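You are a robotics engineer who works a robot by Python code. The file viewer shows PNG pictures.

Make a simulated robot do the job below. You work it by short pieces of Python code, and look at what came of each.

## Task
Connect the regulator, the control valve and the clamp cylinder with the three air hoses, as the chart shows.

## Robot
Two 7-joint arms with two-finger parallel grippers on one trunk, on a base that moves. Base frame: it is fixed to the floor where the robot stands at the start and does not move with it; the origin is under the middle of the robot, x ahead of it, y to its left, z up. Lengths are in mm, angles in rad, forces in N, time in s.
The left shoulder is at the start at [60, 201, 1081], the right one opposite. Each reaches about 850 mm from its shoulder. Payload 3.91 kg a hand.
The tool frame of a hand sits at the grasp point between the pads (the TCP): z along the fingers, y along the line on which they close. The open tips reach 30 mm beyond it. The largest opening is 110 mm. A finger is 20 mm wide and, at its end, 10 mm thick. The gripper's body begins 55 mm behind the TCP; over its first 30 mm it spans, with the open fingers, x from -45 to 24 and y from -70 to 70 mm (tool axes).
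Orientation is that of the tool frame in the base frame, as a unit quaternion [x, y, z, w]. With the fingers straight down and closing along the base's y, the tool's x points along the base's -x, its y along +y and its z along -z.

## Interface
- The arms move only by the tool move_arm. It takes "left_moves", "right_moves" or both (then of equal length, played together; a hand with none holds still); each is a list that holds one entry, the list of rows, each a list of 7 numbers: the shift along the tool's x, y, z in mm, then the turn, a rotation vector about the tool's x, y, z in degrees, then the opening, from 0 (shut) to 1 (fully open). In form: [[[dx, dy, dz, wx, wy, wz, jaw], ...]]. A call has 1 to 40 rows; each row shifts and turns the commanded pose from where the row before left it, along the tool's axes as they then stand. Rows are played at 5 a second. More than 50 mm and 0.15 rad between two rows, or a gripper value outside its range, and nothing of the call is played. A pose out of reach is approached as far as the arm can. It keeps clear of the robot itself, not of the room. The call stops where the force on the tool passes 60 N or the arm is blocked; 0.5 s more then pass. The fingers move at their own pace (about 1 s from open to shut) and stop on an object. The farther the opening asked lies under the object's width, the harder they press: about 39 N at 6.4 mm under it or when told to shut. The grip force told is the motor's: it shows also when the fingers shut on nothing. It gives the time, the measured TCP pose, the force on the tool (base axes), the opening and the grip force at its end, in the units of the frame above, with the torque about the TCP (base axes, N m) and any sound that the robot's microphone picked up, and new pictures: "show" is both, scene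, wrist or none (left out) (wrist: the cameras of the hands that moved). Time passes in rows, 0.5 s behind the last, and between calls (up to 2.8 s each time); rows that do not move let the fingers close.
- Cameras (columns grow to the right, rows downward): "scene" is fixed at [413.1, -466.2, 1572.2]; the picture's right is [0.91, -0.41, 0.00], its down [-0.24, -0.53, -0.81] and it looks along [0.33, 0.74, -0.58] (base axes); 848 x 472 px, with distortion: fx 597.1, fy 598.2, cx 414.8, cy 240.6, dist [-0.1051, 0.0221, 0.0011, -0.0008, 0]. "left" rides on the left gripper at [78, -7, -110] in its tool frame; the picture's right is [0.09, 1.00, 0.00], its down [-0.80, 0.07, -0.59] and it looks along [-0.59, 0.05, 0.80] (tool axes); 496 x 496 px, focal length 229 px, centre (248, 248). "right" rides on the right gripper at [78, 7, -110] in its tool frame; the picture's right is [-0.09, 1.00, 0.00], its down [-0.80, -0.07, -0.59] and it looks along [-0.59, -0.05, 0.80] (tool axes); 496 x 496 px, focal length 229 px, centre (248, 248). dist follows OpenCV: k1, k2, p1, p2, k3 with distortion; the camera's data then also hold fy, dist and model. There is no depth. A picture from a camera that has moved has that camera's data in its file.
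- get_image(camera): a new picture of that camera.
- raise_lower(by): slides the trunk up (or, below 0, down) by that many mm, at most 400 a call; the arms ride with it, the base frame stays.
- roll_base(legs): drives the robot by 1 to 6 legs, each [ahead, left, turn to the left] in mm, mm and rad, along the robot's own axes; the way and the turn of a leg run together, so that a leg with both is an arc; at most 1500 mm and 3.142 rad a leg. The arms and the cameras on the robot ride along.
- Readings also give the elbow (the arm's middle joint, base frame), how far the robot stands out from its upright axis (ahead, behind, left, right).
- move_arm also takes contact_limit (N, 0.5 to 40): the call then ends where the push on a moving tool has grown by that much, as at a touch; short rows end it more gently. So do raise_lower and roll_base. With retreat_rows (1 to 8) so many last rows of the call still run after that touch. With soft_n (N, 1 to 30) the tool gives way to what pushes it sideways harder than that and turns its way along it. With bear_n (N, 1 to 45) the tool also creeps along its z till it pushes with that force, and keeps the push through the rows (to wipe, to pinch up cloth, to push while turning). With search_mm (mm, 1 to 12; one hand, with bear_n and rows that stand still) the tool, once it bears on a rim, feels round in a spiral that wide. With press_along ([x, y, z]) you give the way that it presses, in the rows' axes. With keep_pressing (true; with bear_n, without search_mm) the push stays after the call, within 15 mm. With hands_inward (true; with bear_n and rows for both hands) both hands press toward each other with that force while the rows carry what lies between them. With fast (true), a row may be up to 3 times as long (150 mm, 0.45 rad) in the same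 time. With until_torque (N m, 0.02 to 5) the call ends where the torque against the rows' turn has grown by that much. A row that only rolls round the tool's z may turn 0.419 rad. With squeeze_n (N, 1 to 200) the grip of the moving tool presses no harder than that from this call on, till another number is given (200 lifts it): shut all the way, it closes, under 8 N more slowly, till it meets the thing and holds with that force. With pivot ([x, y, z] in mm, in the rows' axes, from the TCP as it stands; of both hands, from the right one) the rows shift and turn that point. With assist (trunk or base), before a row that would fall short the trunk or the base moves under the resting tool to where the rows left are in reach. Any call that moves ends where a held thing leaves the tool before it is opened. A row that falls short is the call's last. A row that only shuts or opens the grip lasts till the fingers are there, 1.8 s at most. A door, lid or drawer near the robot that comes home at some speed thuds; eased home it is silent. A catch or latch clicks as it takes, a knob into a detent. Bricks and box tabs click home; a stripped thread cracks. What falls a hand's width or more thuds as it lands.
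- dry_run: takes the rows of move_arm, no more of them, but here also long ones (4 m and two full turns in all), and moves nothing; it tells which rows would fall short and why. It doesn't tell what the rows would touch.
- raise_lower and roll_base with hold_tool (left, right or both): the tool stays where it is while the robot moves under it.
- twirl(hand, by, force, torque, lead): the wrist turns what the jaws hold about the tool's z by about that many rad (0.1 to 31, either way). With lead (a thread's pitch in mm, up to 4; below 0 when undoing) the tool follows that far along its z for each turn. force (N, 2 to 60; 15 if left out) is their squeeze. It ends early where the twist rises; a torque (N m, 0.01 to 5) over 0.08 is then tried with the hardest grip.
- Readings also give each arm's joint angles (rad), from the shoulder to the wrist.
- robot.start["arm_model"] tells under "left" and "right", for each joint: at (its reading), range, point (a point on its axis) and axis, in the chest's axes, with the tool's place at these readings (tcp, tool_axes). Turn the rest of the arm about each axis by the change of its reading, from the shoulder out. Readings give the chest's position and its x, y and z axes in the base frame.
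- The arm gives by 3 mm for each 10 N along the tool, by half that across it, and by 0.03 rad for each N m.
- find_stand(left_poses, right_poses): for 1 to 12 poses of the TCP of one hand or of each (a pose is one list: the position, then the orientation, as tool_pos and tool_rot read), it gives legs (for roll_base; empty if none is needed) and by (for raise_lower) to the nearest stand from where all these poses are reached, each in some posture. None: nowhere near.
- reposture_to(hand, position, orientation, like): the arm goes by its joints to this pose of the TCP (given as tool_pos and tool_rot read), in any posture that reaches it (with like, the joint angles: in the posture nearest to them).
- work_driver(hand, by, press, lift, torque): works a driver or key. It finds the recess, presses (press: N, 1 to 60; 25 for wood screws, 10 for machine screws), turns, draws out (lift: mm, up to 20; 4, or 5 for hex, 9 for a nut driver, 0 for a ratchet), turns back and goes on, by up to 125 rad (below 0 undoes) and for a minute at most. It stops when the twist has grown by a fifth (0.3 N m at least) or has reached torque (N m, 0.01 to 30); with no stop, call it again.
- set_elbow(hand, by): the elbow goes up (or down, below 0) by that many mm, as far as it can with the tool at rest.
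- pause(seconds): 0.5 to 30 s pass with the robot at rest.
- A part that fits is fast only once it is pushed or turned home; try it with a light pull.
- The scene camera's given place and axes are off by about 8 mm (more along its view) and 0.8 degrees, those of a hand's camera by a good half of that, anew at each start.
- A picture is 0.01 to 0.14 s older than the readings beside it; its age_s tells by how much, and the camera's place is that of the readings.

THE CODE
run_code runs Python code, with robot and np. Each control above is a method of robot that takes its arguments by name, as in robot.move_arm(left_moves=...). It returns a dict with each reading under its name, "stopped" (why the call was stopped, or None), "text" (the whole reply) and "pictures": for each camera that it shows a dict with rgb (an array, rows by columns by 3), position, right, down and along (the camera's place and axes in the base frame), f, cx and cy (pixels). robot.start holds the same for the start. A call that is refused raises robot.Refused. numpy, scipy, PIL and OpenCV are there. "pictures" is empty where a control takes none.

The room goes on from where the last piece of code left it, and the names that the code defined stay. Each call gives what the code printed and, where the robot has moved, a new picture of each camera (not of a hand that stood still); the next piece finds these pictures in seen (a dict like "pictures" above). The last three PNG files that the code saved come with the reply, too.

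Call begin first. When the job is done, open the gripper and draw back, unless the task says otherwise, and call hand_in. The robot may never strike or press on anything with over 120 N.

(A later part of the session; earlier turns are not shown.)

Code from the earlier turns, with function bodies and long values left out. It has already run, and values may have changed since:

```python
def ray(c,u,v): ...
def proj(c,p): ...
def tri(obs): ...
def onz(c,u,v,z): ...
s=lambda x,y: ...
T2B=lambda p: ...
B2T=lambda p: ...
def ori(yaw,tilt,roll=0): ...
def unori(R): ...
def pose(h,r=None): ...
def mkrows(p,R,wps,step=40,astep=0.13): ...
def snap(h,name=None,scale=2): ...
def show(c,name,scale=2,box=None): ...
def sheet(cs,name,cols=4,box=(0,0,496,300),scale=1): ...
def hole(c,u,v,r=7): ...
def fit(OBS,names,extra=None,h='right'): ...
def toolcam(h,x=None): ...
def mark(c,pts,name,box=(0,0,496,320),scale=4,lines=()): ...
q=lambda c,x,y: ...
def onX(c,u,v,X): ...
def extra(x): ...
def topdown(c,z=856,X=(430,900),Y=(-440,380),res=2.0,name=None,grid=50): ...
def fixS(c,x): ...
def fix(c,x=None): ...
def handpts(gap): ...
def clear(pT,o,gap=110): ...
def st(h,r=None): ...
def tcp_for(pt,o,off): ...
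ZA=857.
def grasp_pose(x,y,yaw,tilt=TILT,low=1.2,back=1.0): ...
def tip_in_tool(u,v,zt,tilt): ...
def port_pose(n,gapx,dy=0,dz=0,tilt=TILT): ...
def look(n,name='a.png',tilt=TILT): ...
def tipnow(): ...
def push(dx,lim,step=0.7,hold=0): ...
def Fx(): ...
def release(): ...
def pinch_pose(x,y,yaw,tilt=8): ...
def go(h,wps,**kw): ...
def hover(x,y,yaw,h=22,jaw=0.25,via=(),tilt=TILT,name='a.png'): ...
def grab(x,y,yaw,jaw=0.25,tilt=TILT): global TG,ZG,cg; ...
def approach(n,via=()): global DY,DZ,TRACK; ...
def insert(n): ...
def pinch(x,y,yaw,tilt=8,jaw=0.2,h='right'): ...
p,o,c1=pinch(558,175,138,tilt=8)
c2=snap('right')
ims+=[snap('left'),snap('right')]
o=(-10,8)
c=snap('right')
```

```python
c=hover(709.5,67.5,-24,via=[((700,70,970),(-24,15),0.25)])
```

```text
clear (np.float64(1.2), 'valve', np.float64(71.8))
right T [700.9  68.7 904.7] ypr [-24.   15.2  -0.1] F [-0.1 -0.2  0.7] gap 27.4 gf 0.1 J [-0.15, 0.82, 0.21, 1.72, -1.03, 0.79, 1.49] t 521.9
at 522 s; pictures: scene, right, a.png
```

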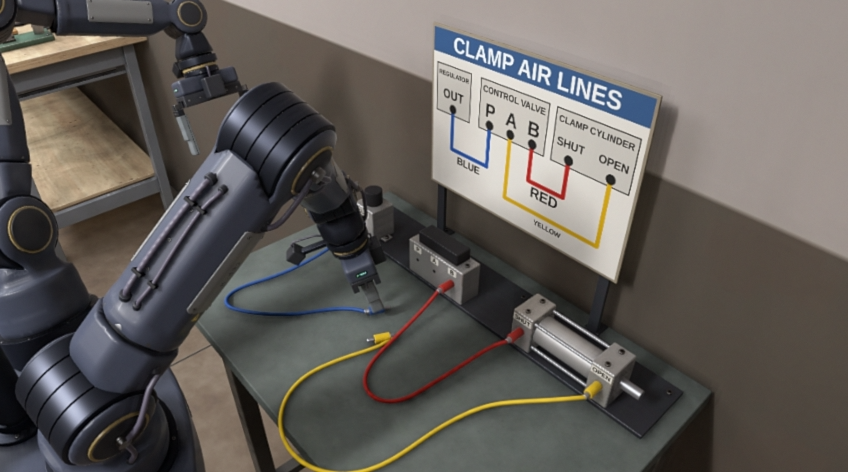

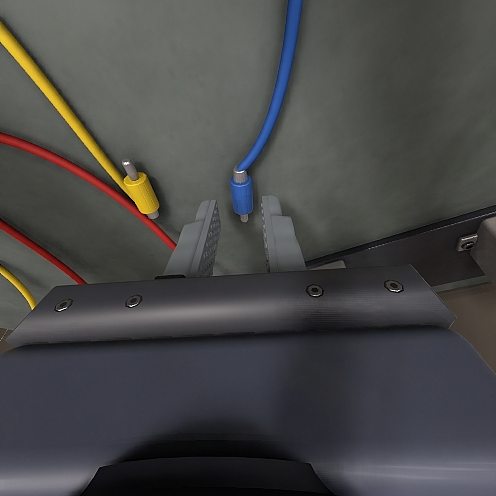

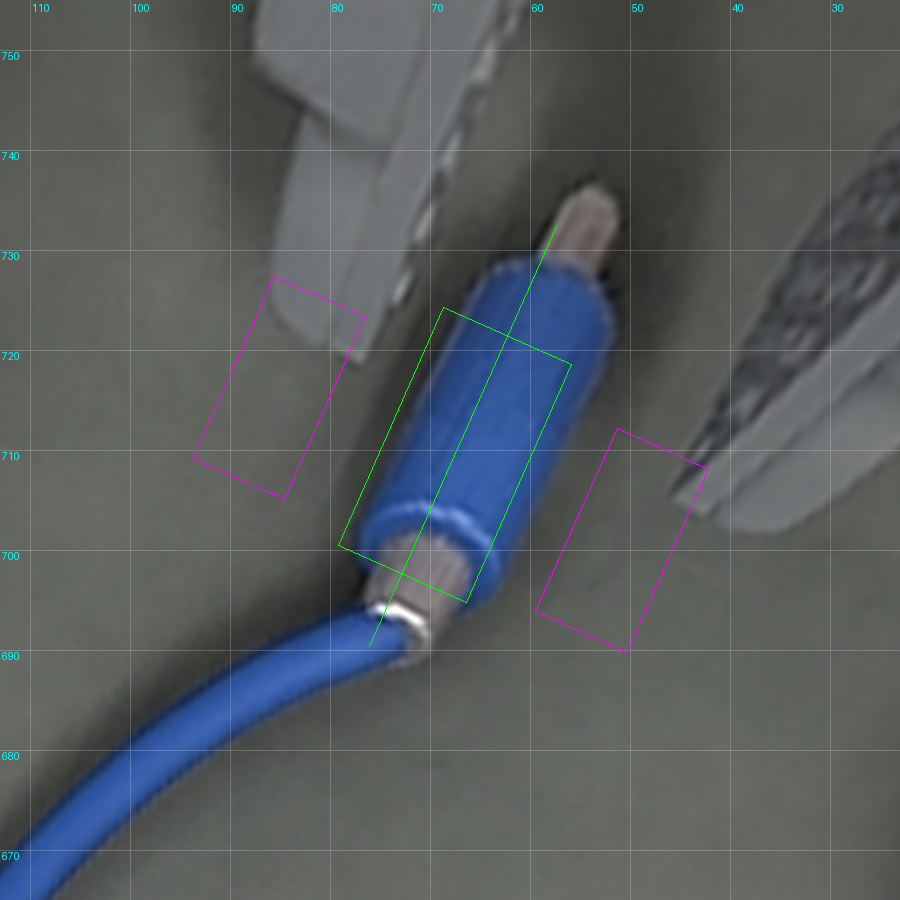

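```python
grab(709.8,65.6,-25)
```

```text
right T [702.9  69.1 882.4] ypr [-25.   15.   -0.2] F [-0.5 -0.2  0.1] gap 27.4 gf 0.1 J [-0.16, 0.87, 0.18, 1.71, -1.06, 0.75, 1.54] t 524.5
right T [703.4  69.1 882.5] ypr [-24.8  15.1   0. ] F [-0.8 -0.5  0.6] gap 13.4 gf 39.5 J [-0.16, 0.87, 0.18, 1.71, -1.06, 0.75, 1.54] t 526.1
right T [701.1  70.7 923.5] ypr [-24.8  15.1   0. ] F [0.  0.5 0.6] gap 13.4 gf 39.0 J [-0.16, 0.79, 0.22, 1.71, -0.99, 0.83, 1.47] t 528.0
z at grasp [882.7 882.4 882.5 883.5] 882.775 tilt 15.087325342806546
at 528 s; pictures: scene, right, a.png
```

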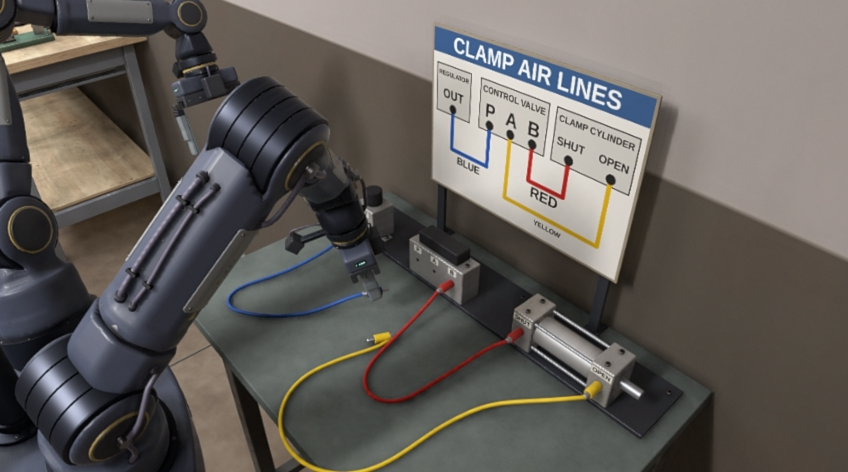

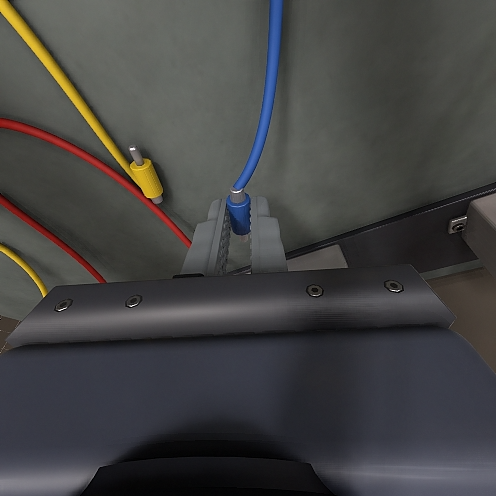

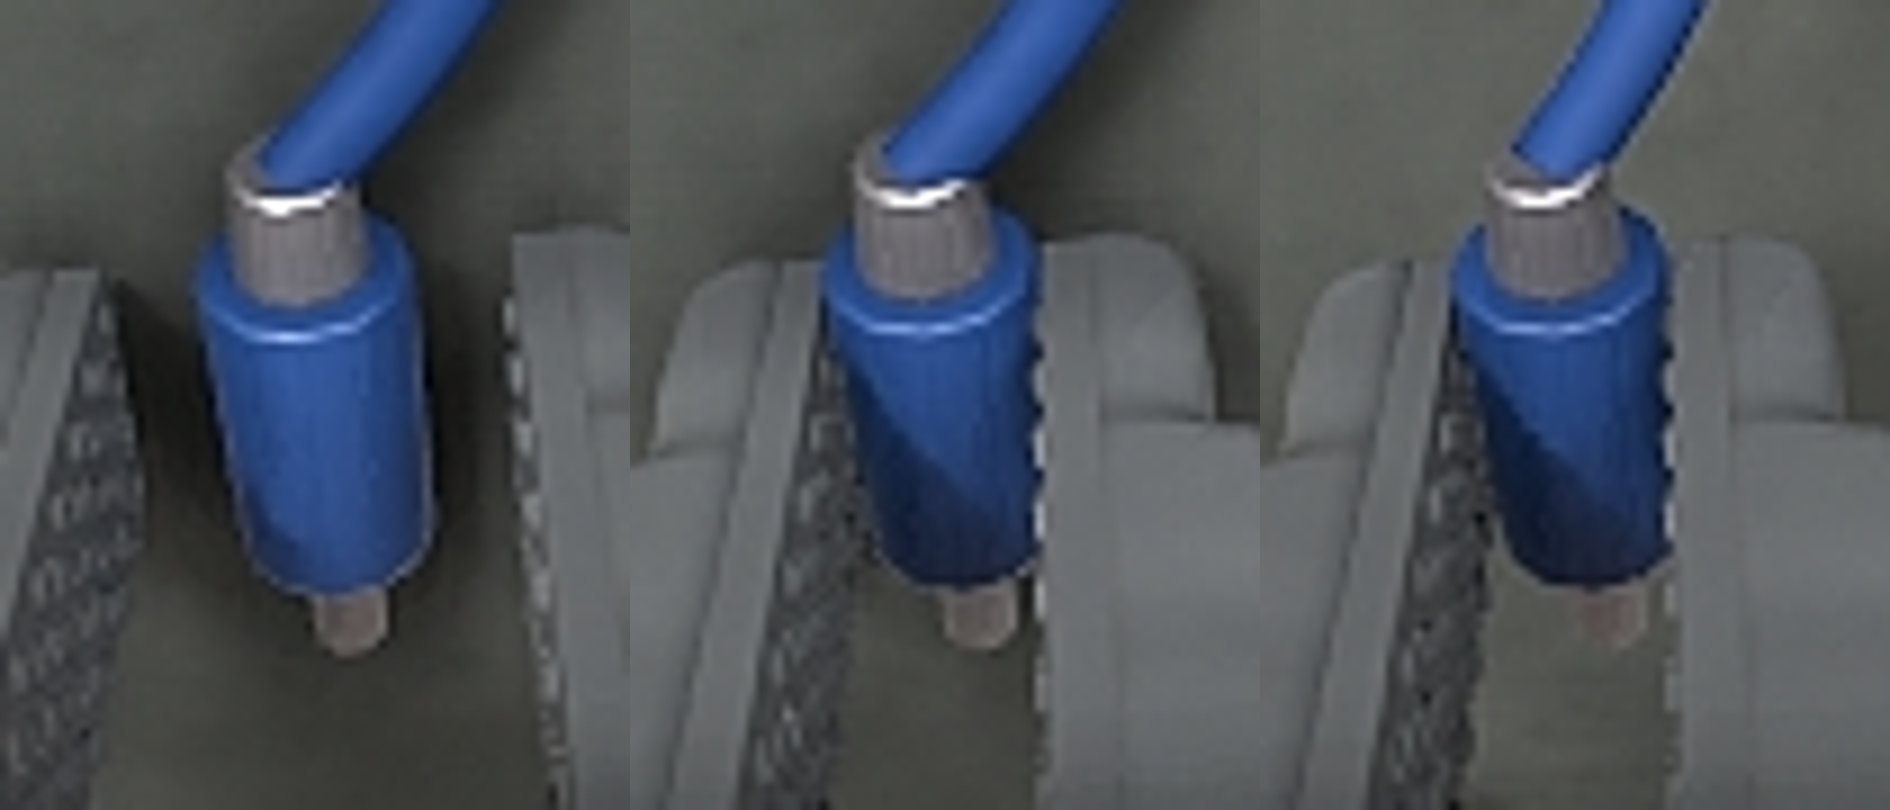

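```python
TIP=tip_in_tool(243.6,239.5,ZG,TG)
approach('P')
```

```text
tip rel TCP (level frame) [ 33.9   0.2 -25.8]
clear (np.float64(39.2), 'valve', np.float64(4.2))
right T [782.1  89.3 920.5] ypr [ 0.1 15.  -0.1] F [-0.4 -1.1 -0.6] gap 13.4 gf 39.0 J [-0.05, 0.95, 0.36, 1.4, -0.96, 0.88, 0.86] t 531.9
pred px 244.9 248.7 found 243.1 249.1 area 46 hole-tip (cmd pose) [12.  -1.5 -0.4] hole [827.2  88.8 894.4] meas-cmd [ 0.7 -0.7 -0.2]
right T [783.   89.6 919.5] ypr [ 0.1 15.  -0.2] F [ 0.1 -0.1  0.6] gap 13.4 gf 39.0 J [-0.05, 0.96, 0.36, 1.39, -0.96, 0.88, 0.85] t 533.0
pred px 246.6 247.4 found 246.3 247.2 area 56 hole-tip (cmd pose) [9.  1.3 0.3] hole [827.2  90.  894.9] meas-cmd [-1.3  1.1 -1. ]
DY,DZ -0.42913328851900867 -0.1273440732215931
at 533 s; pictures: scene, right, b.png, a.png
```

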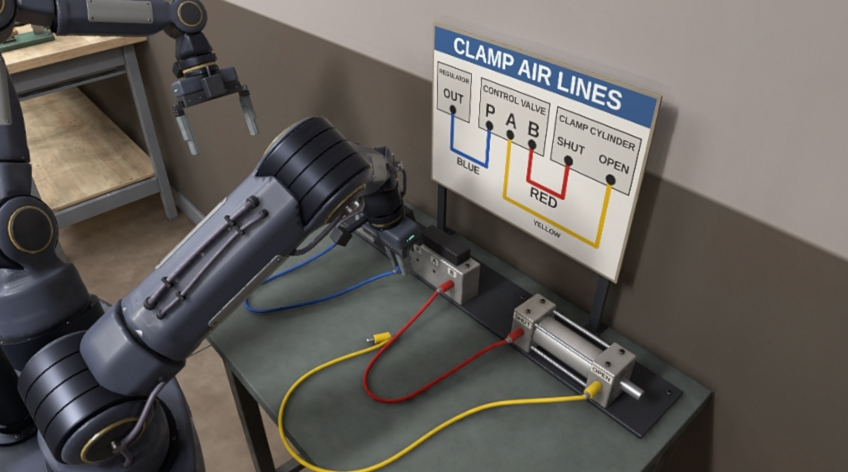

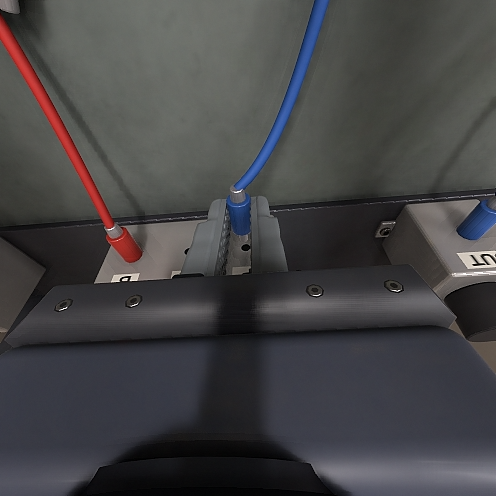

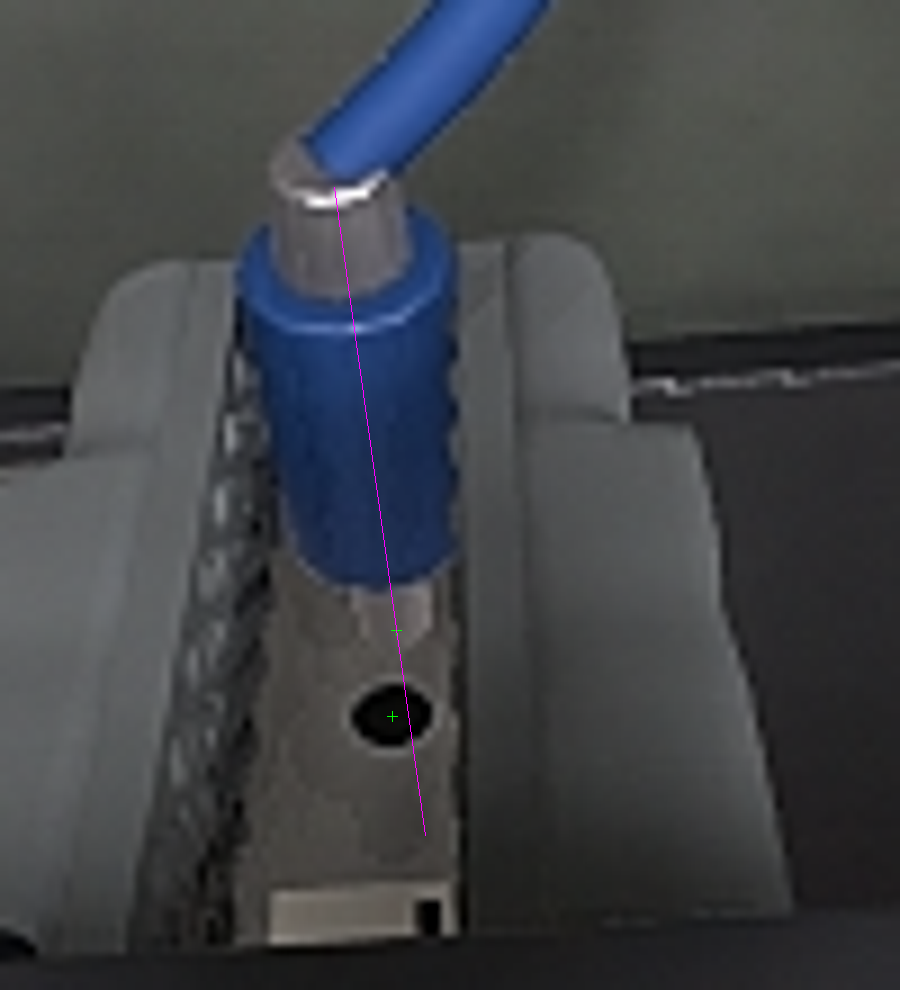

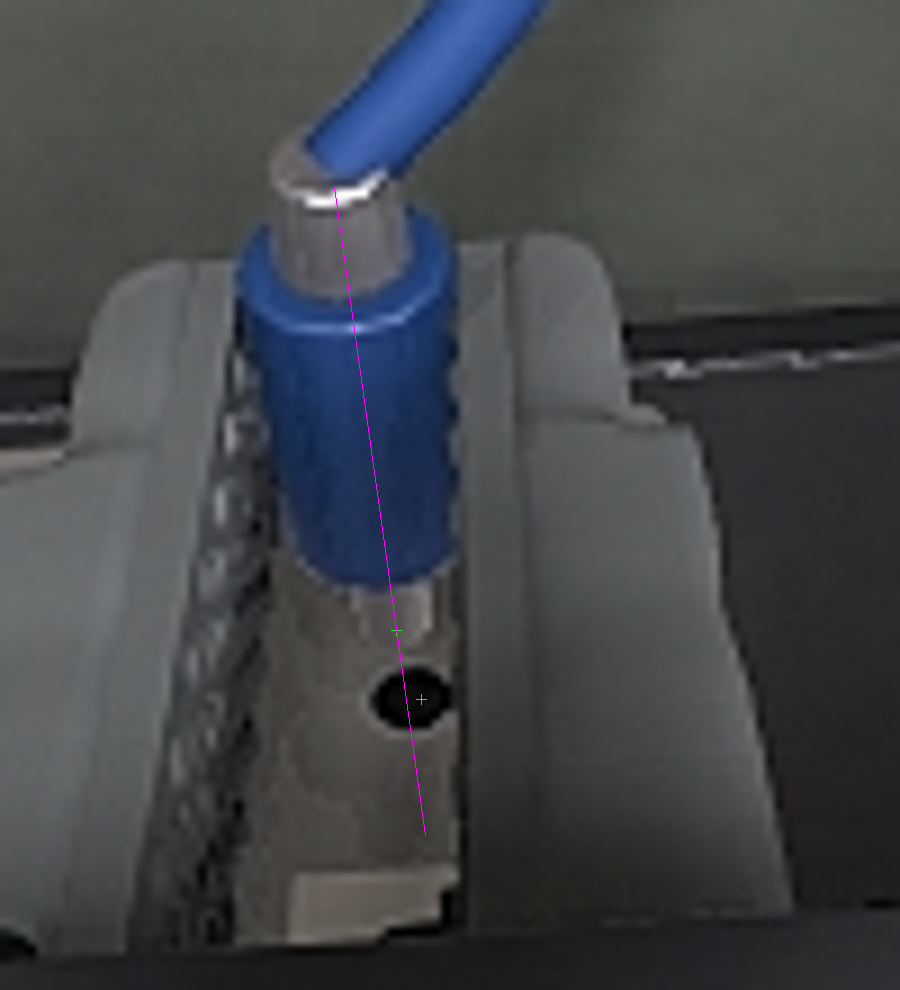

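```python
DY=-1.1
ok=insert('P')
if ok:
    release();TRACK=True
    c=snap('right');show(c,'a.png',5,(130,130,370,280))
    go('right',[((740,70,1010),(0,10),1.0),((640,30,1000),(0,0),1.0)],hold=3)
    c=snap('right');topdown(c,z=855,X=(530,780),Y=(-90,170),res=4.5,name='b.png',grid=20)
```

```text
right T [802.3  89.8 919.8] ypr [ 0.1 14.8  0. ] F [-1.8  0.1 -0.3] gap 13.4 gf 39.0 J [-0.03, 1.0, 0.39, 1.3, -0.96, 0.93, 0.8] t 537.8
   >> stopped in row 16 (right hand): the force on the tool changed by as much as was asked; the commanded pose now lies on the row's line, as far along as the tool got
   tip [836.   90.1 893.8]
right T [802.3  89.8 919.9] ypr [ 0.1 14.6 -0.1] F [-7.6 -0.1 -1.3] gap 13.4 gf 39.2 J [-0.04, 1.01, 0.39, 1.29, -0.96, 0.93, 0.8] t 539.1
   tip [836.   90.1 893.9] [-0.06, 0.24, 0.04]
right T [803.3  89.  920.4] ypr [-0.  14.5 -0. ] F [-12.2   1.    0.7] gap 13.4 gf 38.9 J [-0.04, 1.01, 0.39, 1.28, -0.96, 0.94, 0.79] t 540.5
   tip [836.9  89.2 894.3] [-0.1, 0.22, -0.02]
right T [806.   89.6 920.2] ypr [-0.  14.6 -0. ] F [-10.6  -1.4  -0.7] gap 13.4 gf 39.3 J [-0.04, 1.02, 0.39, 1.27, -0.96, 0.94, 0.79] t 541.9
   >> heard: snap
   tip [839.6  89.8 894.2] [-0.08, 0.22, -0.05]
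right T [807.2  88.9 920.6] ypr [ 0.1 14.4 -0.1] F [-14.4   0.3   0.5] gap 13.4 gf 38.8 J [-0.04, 1.02, 0.39, 1.26, -0.95, 0.95, 0.78] t 543.3
   tip [840.8  89.1 894.4] [-0.09, 0.25, 0.0]
snapped True
right T [807.1  88.9 920.6] ypr [ 0.1 14.6 -0.1] F [-8.2 -0.4 -1.8] gap 13.4 gf 38.7 J [-0.04, 1.02, 0.39, 1.26, -0.95, 0.94, 0.78] t 544.7
   tip [840.8  89.2 894.6] [-0.05, 0.25, 0.02]
right T [807.   88.8 920.5] ypr [-0.  14.9  0. ] F [-2.1  2.  -3.8] gap 13.4 gf 38.9 J [-0.04, 1.02, 0.39, 1.27, -0.96, 0.93, 0.79] t 546.1
   tip [840.8  89.1 894.6] [-0.05, 0.17, 0.07]
right T [806.9  88.9 920.3] ypr [-0.  15.1 -0.1] F [ 1.5 -0.6 -3.3] gap 13.4 gf 38.8 J [-0.04, 1.01, 0.38, 1.28, -0.96, 0.93, 0.8] t 547.5
   tip [840.8  89.  894.5] [-0.01, 0.09, -0.02]
right T [806.8  88.8 920.2] ypr [-0.  15.6 -0.1] F [ 5.5  1.5 -4.6] gap 13.4 gf 39.0 J [-0.04, 1.01, 0.38, 1.29, -0.96, 0.92, 0.8] t 548.9
   tip [840.9  89.  894.7] [0.03, 0.01, 0.02]
holds True
right T [806.9  89.8 921.6] ypr [-0.2 15.1 -0.1] F [-0.5 -0.6  0.5] gap 27.5 gf 0.0 J [-0.04, 1.01, 0.39, 1.28, -0.96, 0.93, 0.79] t 551.1
right T [778.5  88.9 979.7] ypr [-0.2 15.  -0.1] F [ 0.6 -0.1 -0.4] gap 27.5 gf 0.0 J [-0.06, 0.86, 0.41, 1.37, -0.9, 1.0, 0.8] t 554.1
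right T [640.2  30.3 999.2] ypr [ 0.1  0.4 -0.2] F [ 0.2 -0.2  0.6] gap 110.0 gf 0.1 J [0.11, 0.56, 0.5, 1.76, -0.68, 1.11, 0.72] t 555.8
at 556 s; pictures: scene, right, a.png, b.png
```

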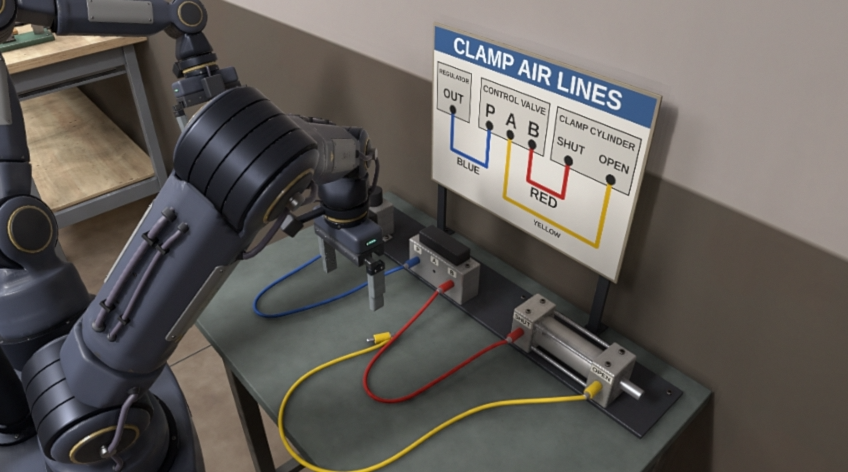

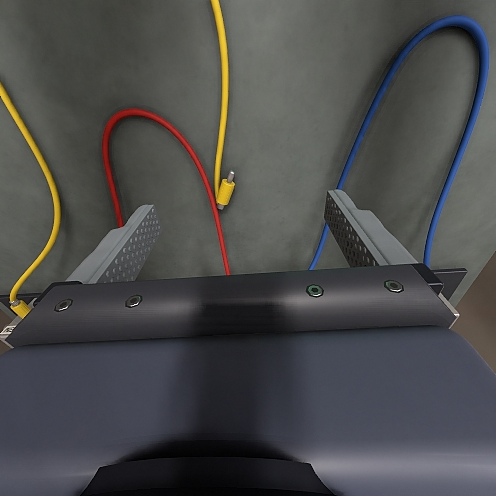

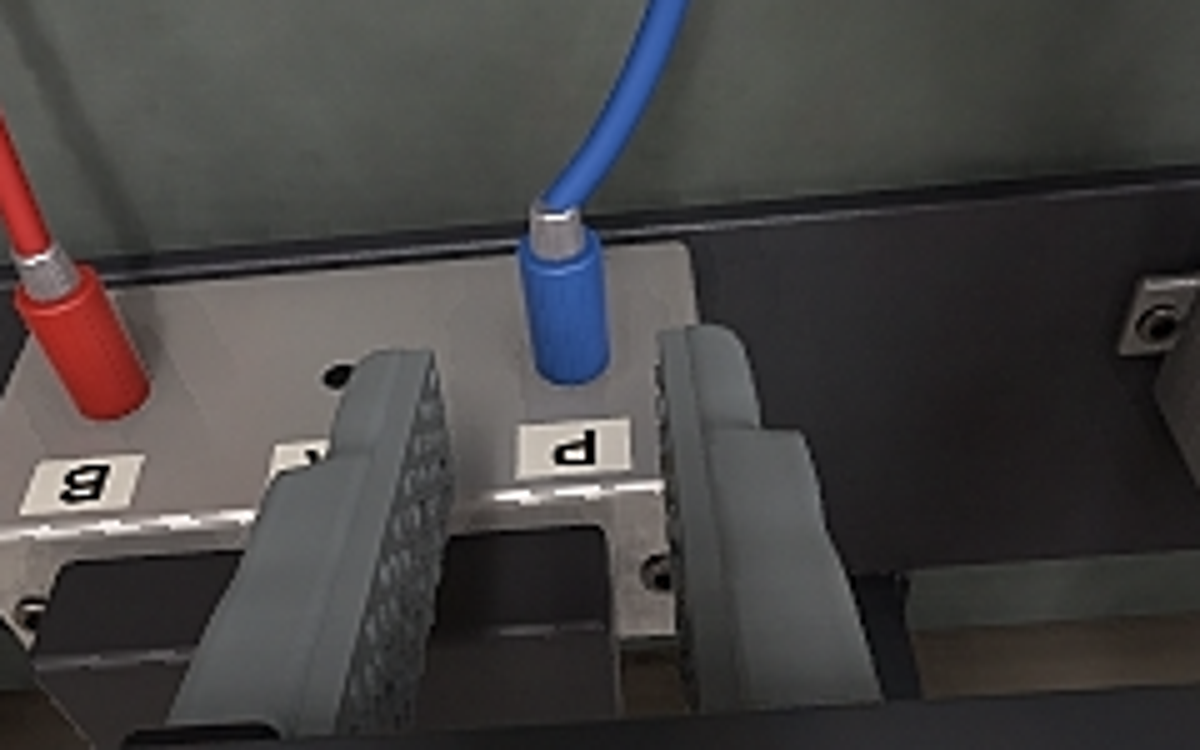

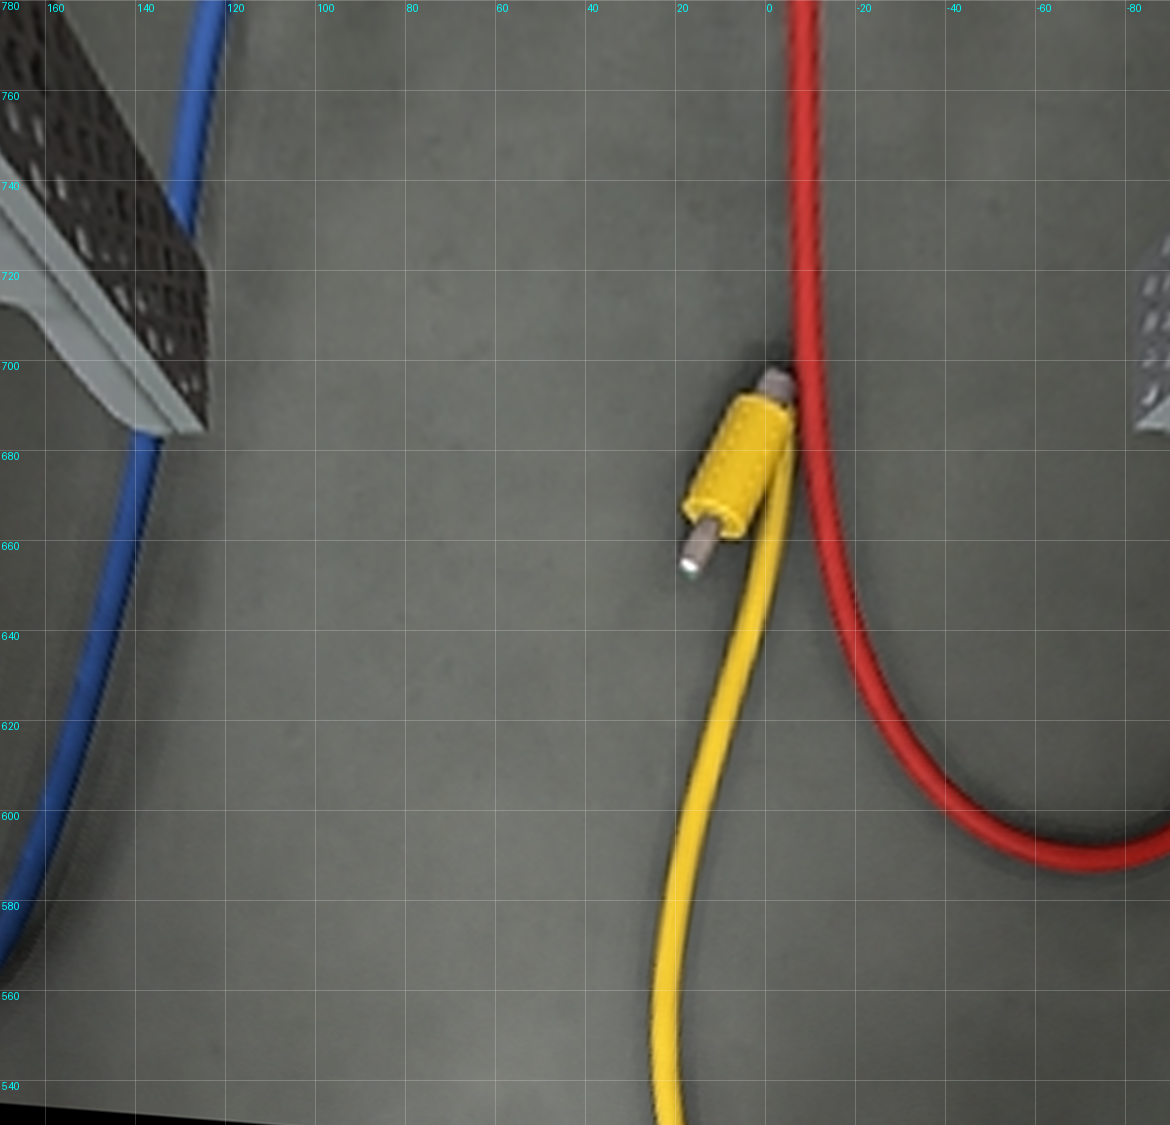

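```python
p,o,c1=pinch(618,11,-15)
c2=snap('right')
go('right',[(p+[0,20,8],(-8,8)),(p+[15,50,50],(0,8)),((675,80,975),(0,8))],step=8,astep=0.06,hold=5)
s1=snap('scene');sheet([c1,c2,snap('left'),snap('right')],'a.png',2,scale=2)
```

```text
clear (np.float64(1.7), 'valve', np.float64(159.3))
right T [614.4  10.9 882.9] ypr [-15.    8.1   0.1] F [ 0.8 -1.   0. ] gap 22.0 gf 0.0 J [0.04, 0.68, 0.24, 2.03, -1.06, 0.64, 1.32] t 558.7
right T [614.5  10.4 883. ] ypr [-15.    8.3  -0. ] F [-0.2  1.3 -0.3] gap 4.8 gf 17.0 J [0.03, 0.68, 0.24, 2.03, -1.06, 0.64, 1.32] t 561.7
right T [676.2  78.3 975.7] ypr [ 0.1  8.  -0.1] F [-0.2 -0.  -0.1] gap 4.8 gf 17.2 J [-0.02, 0.69, 0.46, 1.71, -0.83, 0.98, 0.91] t 566.6
at 567 s; pictures: scene, right, a.png
```

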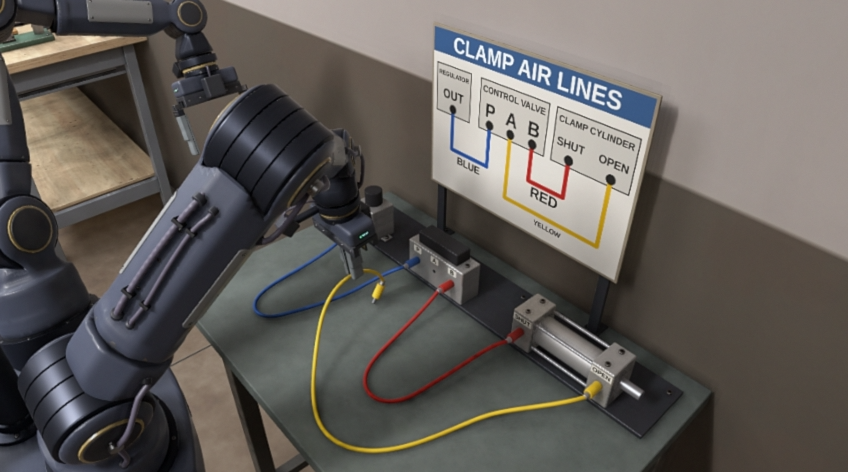

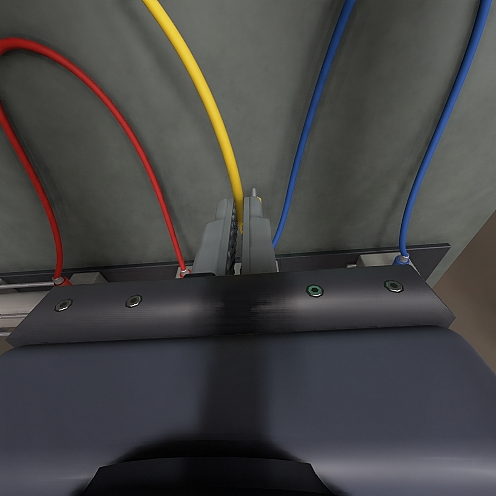

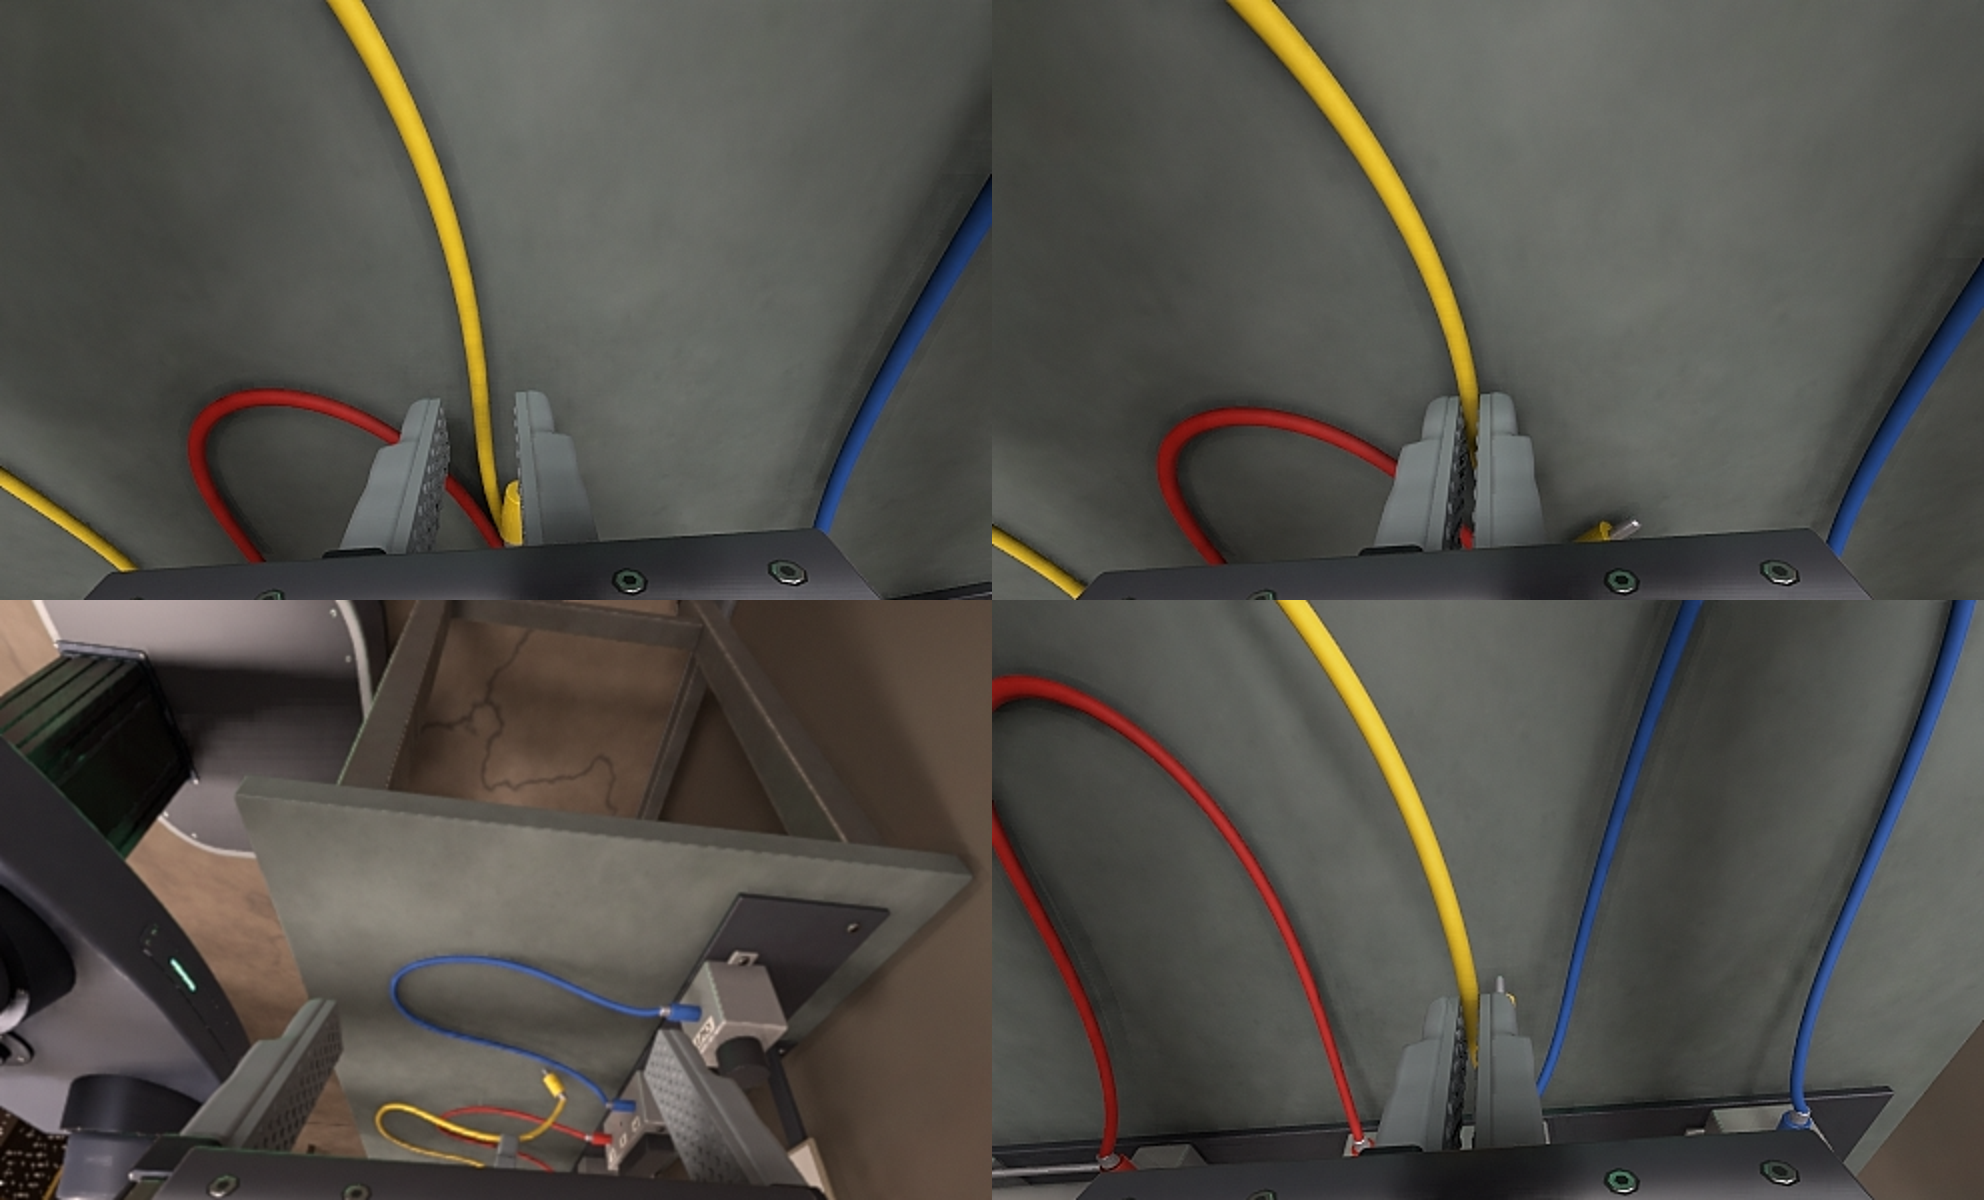

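```python
o=(0,8)
go('right',[((685,72,1000),o)],step=6,hold=10)
l0=snap('left')
go('right',[((688,72,988),o),((640,72,950),o),((622,72,920),o)],step=5,hold=2)
l1=snap('left')
go('right',[((622,72,886),o)],step=5,hold=2)
l2=snap('left')
sheet([l0,l1,l2],'a.png',3,box=(180,170,360,290),scale=4)
```

```text
right T [ 687.1   71.6 1000.1] ypr [ 0.1  8.  -0.1] F [-1.2 -0.1 -0.6] gap 4.8 gf 17.7 J [-0.0, 0.66, 0.48, 1.66, -0.79, 1.04, 0.84] t 569.7
right T [622.7  73.1 919.1] ypr [ 0.1  8.  -0.1] F [ 0.   0.1 -0.5] gap 4.8 gf 17.1 J [-0.03, 0.69, 0.38, 1.96, -0.97, 0.78, 1.1] t 575.0
right T [622.4  72.1 884.7] ypr [ 0.1  8.  -0.1] F [-0.4  0.3 -0.6] gap 4.8 gf 17.2 J [-0.03, 0.77, 0.33, 1.96, -1.07, 0.7, 1.18] t 577.1
at 577 s; pictures: scene, right
```

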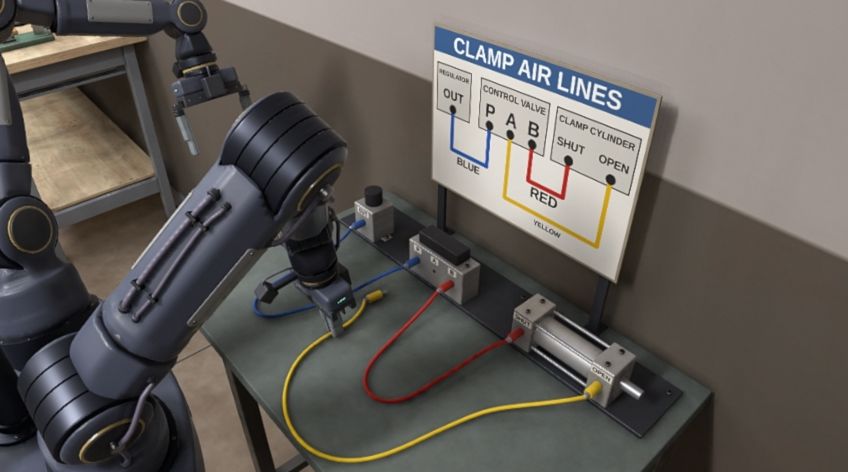

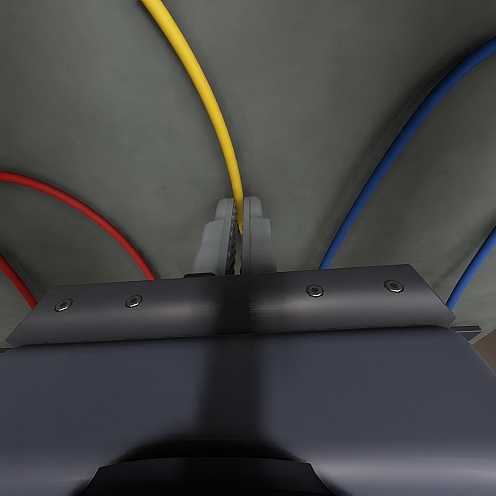

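```python
go('right',[((622,72,886),o,0.25)],hold=3,squeeze_n=200)
go('right',[((622,72,940),o,0.25),((700,65,990),(0,5),1.0)],hold=3)
c=snap('right');topdown(c,z=ZA,X=(620,830),Y=(-40,180),res=5,name='b.png',grid=20)
```

```text
right T [621.8  72.  885.1] ypr [0.  8.4 0.3] F [ 0.1 -0.4 -1.2] gap 27.9 gf 0.0 J [-0.03, 0.76, 0.33, 1.96, -1.07, 0.7, 1.18] t 578.8
right T [697.7  65.1 990.1] ypr [-0.   5.   0.4] F [ 0.3 -0.4  0.6] gap 109.4 gf 0.0 J [0.03, 0.71, 0.49, 1.58, -0.77, 1.09, 0.78] t 580.8
at 581 s; pictures: scene, right, b.png
```

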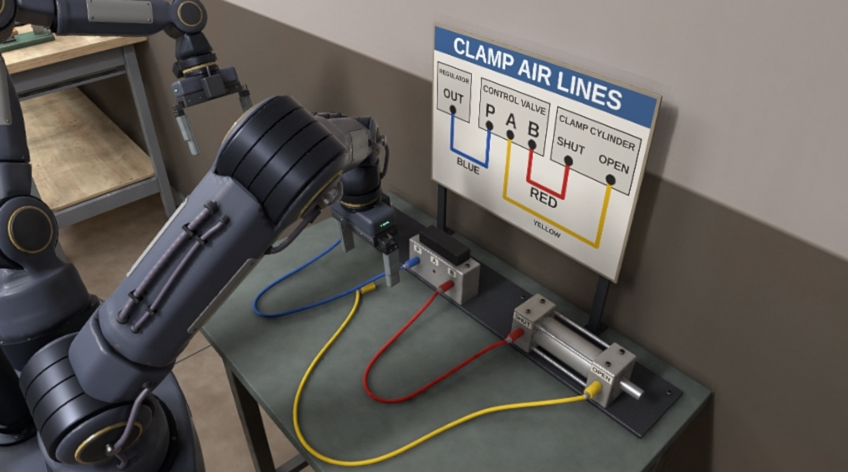

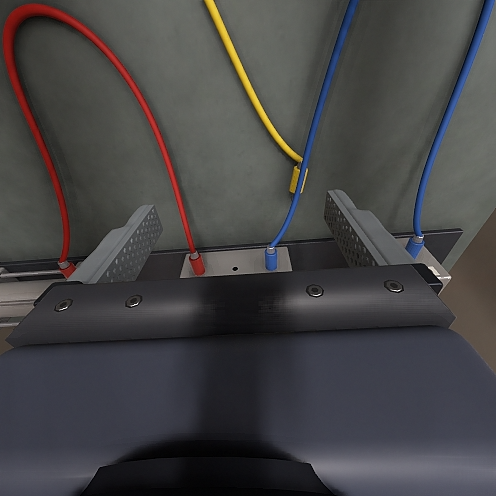

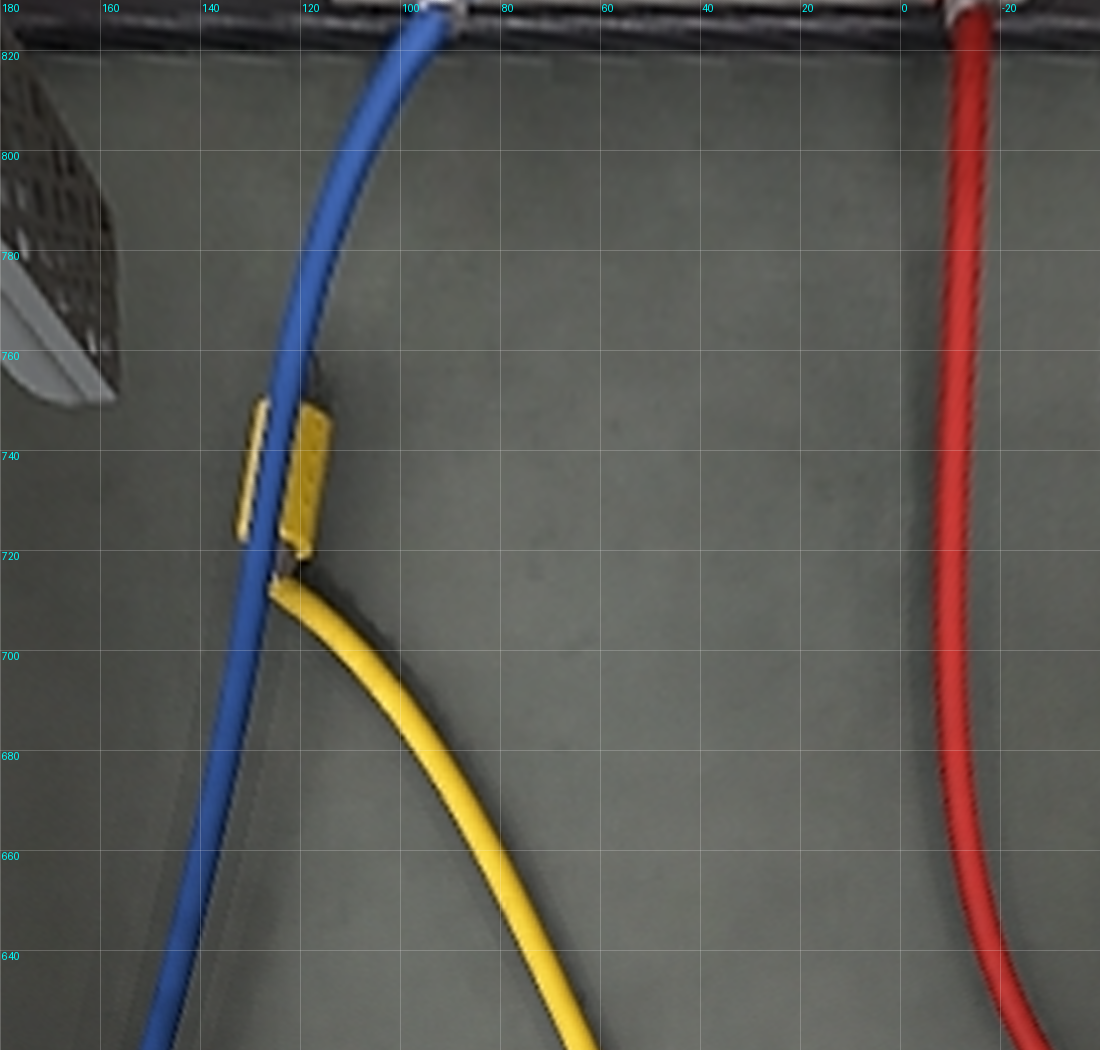

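```python
p,o,c1=pinch(660,80,27)
go('right',[(p+[0,0,2],o),(p+[-12,-68,2],(22,8))],step=6,astep=0.05,hold=3)
go('right',[(p+[-12,-68,1],(22,8),0.2)],hold=3,squeeze_n=200)
go('right',[(p+[-12,-68,50],(22,8),0.2),((700,50,990),(0,5),1.0)],hold=3)
c=snap('right');topdown(c,z=ZA,X=(620,830),Y=(-40,180),res=5,name='b.png',grid=20)
```

```text
clear (np.float64(1.7), 'valve', np.float64(106.1))
right T [657.   78.5 882.5] ypr [26.8  7.9 -0.2] F [-0.3 -1.  -0.3] gap 22.3 gf 0.1 J [0.09, 0.84, 0.45, 1.83, -1.04, 0.76, 0.6] t 583.5
right T [657.2  78.1 882.7] ypr [26.8  7.9 -0.1] F [-0.7  0.6  1.2] gap 5.3 gf 16.6 J [0.09, 0.84, 0.45, 1.83, -1.04, 0.76, 0.59] t 586.5
right T [643.6  10.4 884.1] ypr [22.1  8.1 -0.2] F [0.  0.7 0.4] gap 5.3 gf 16.8 J [0.24, 0.73, 0.44, 1.93, -1.04, 0.7, 0.56] t 589.8
right T [645.1  10.  883.8] ypr [22.1  8.  -0. ] F [ 0.2  1.5 -0.1] gap 21.9 gf 0.1 J [0.24, 0.74, 0.44, 1.93, -1.04, 0.7, 0.56] t 590.7
right T [700.5  51.8 990.3] ypr [0.1 5.2 0. ] F [-0.2 -0.1  0.5] gap 110.1 gf 0.1 J [0.04, 0.7, 0.47, 1.58, -0.76, 1.09, 0.75] t 592.4
at 592 s; pictures: scene, right, b.png
```

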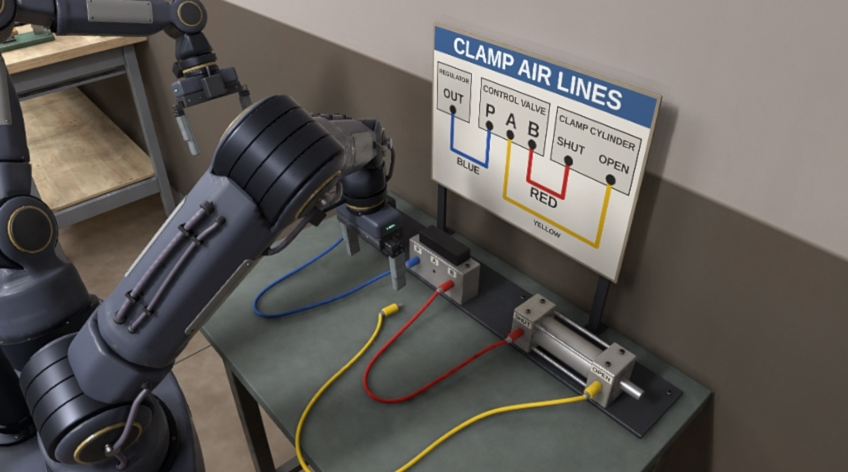

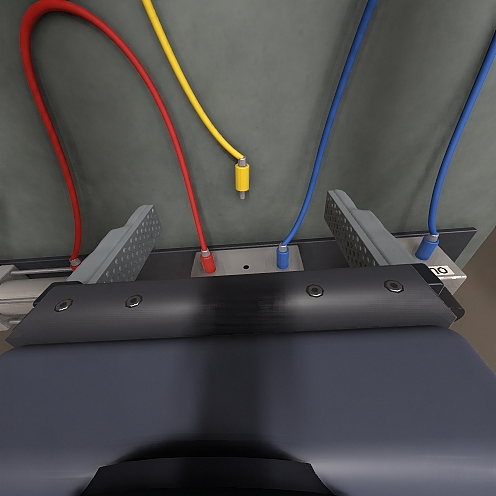

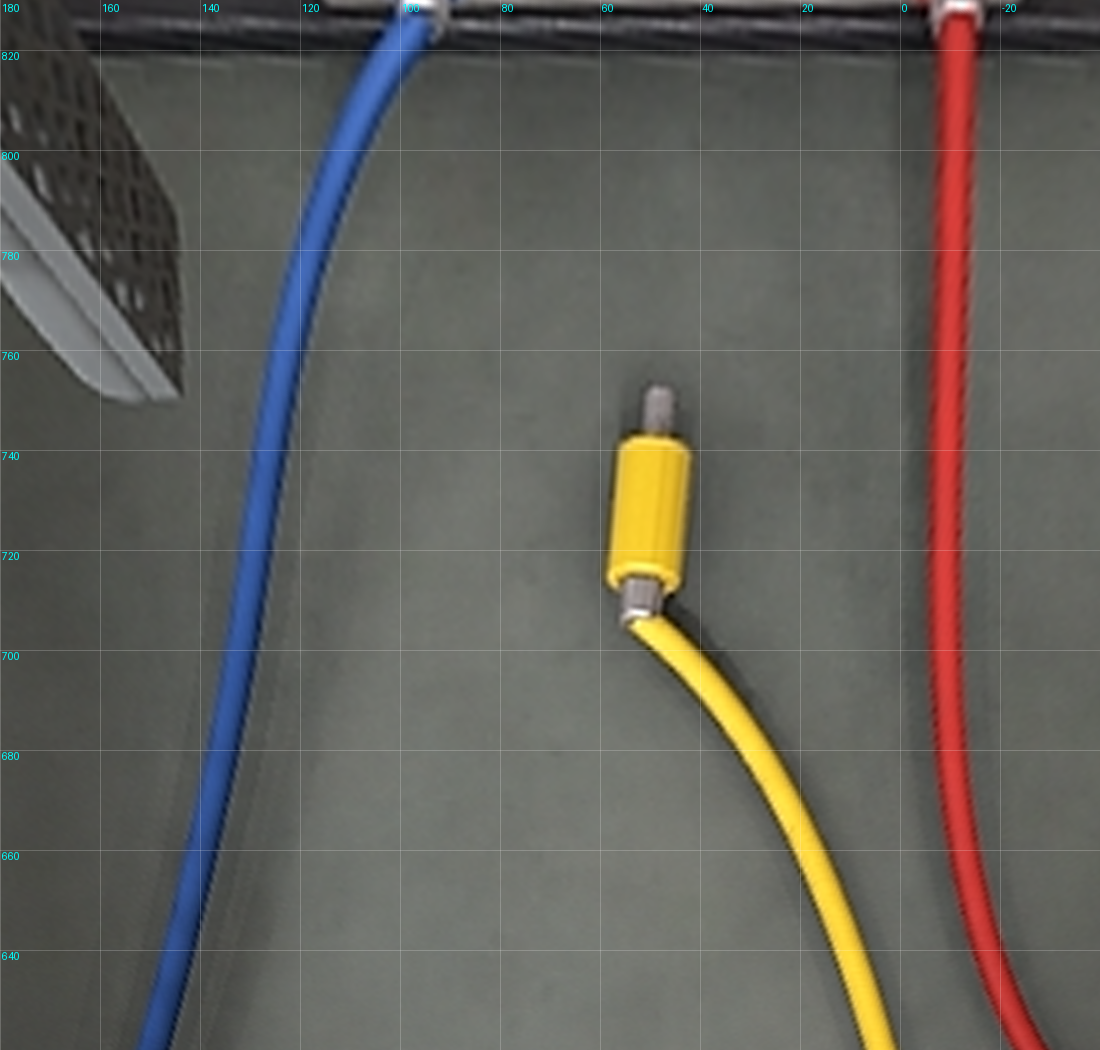

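```python
go('right',[((712,50,975),(-5,15),0.25)],hold=4,quiet=True)
c=hover(726,50,-5)
```

```text
clear (np.float64(1.2), 'valve', np.float64(75.9))
right T [718.9  47.8 905.4] ypr [-5.3 14.8  0.1] F [-0.  -0.8  0.7] gap 27.1 gf 0.0 J [0.0, 0.81, 0.31, 1.7, -1.05, 0.74, 1.07] t 595.0
at 595 s; pictures: scene, right, a.png
```

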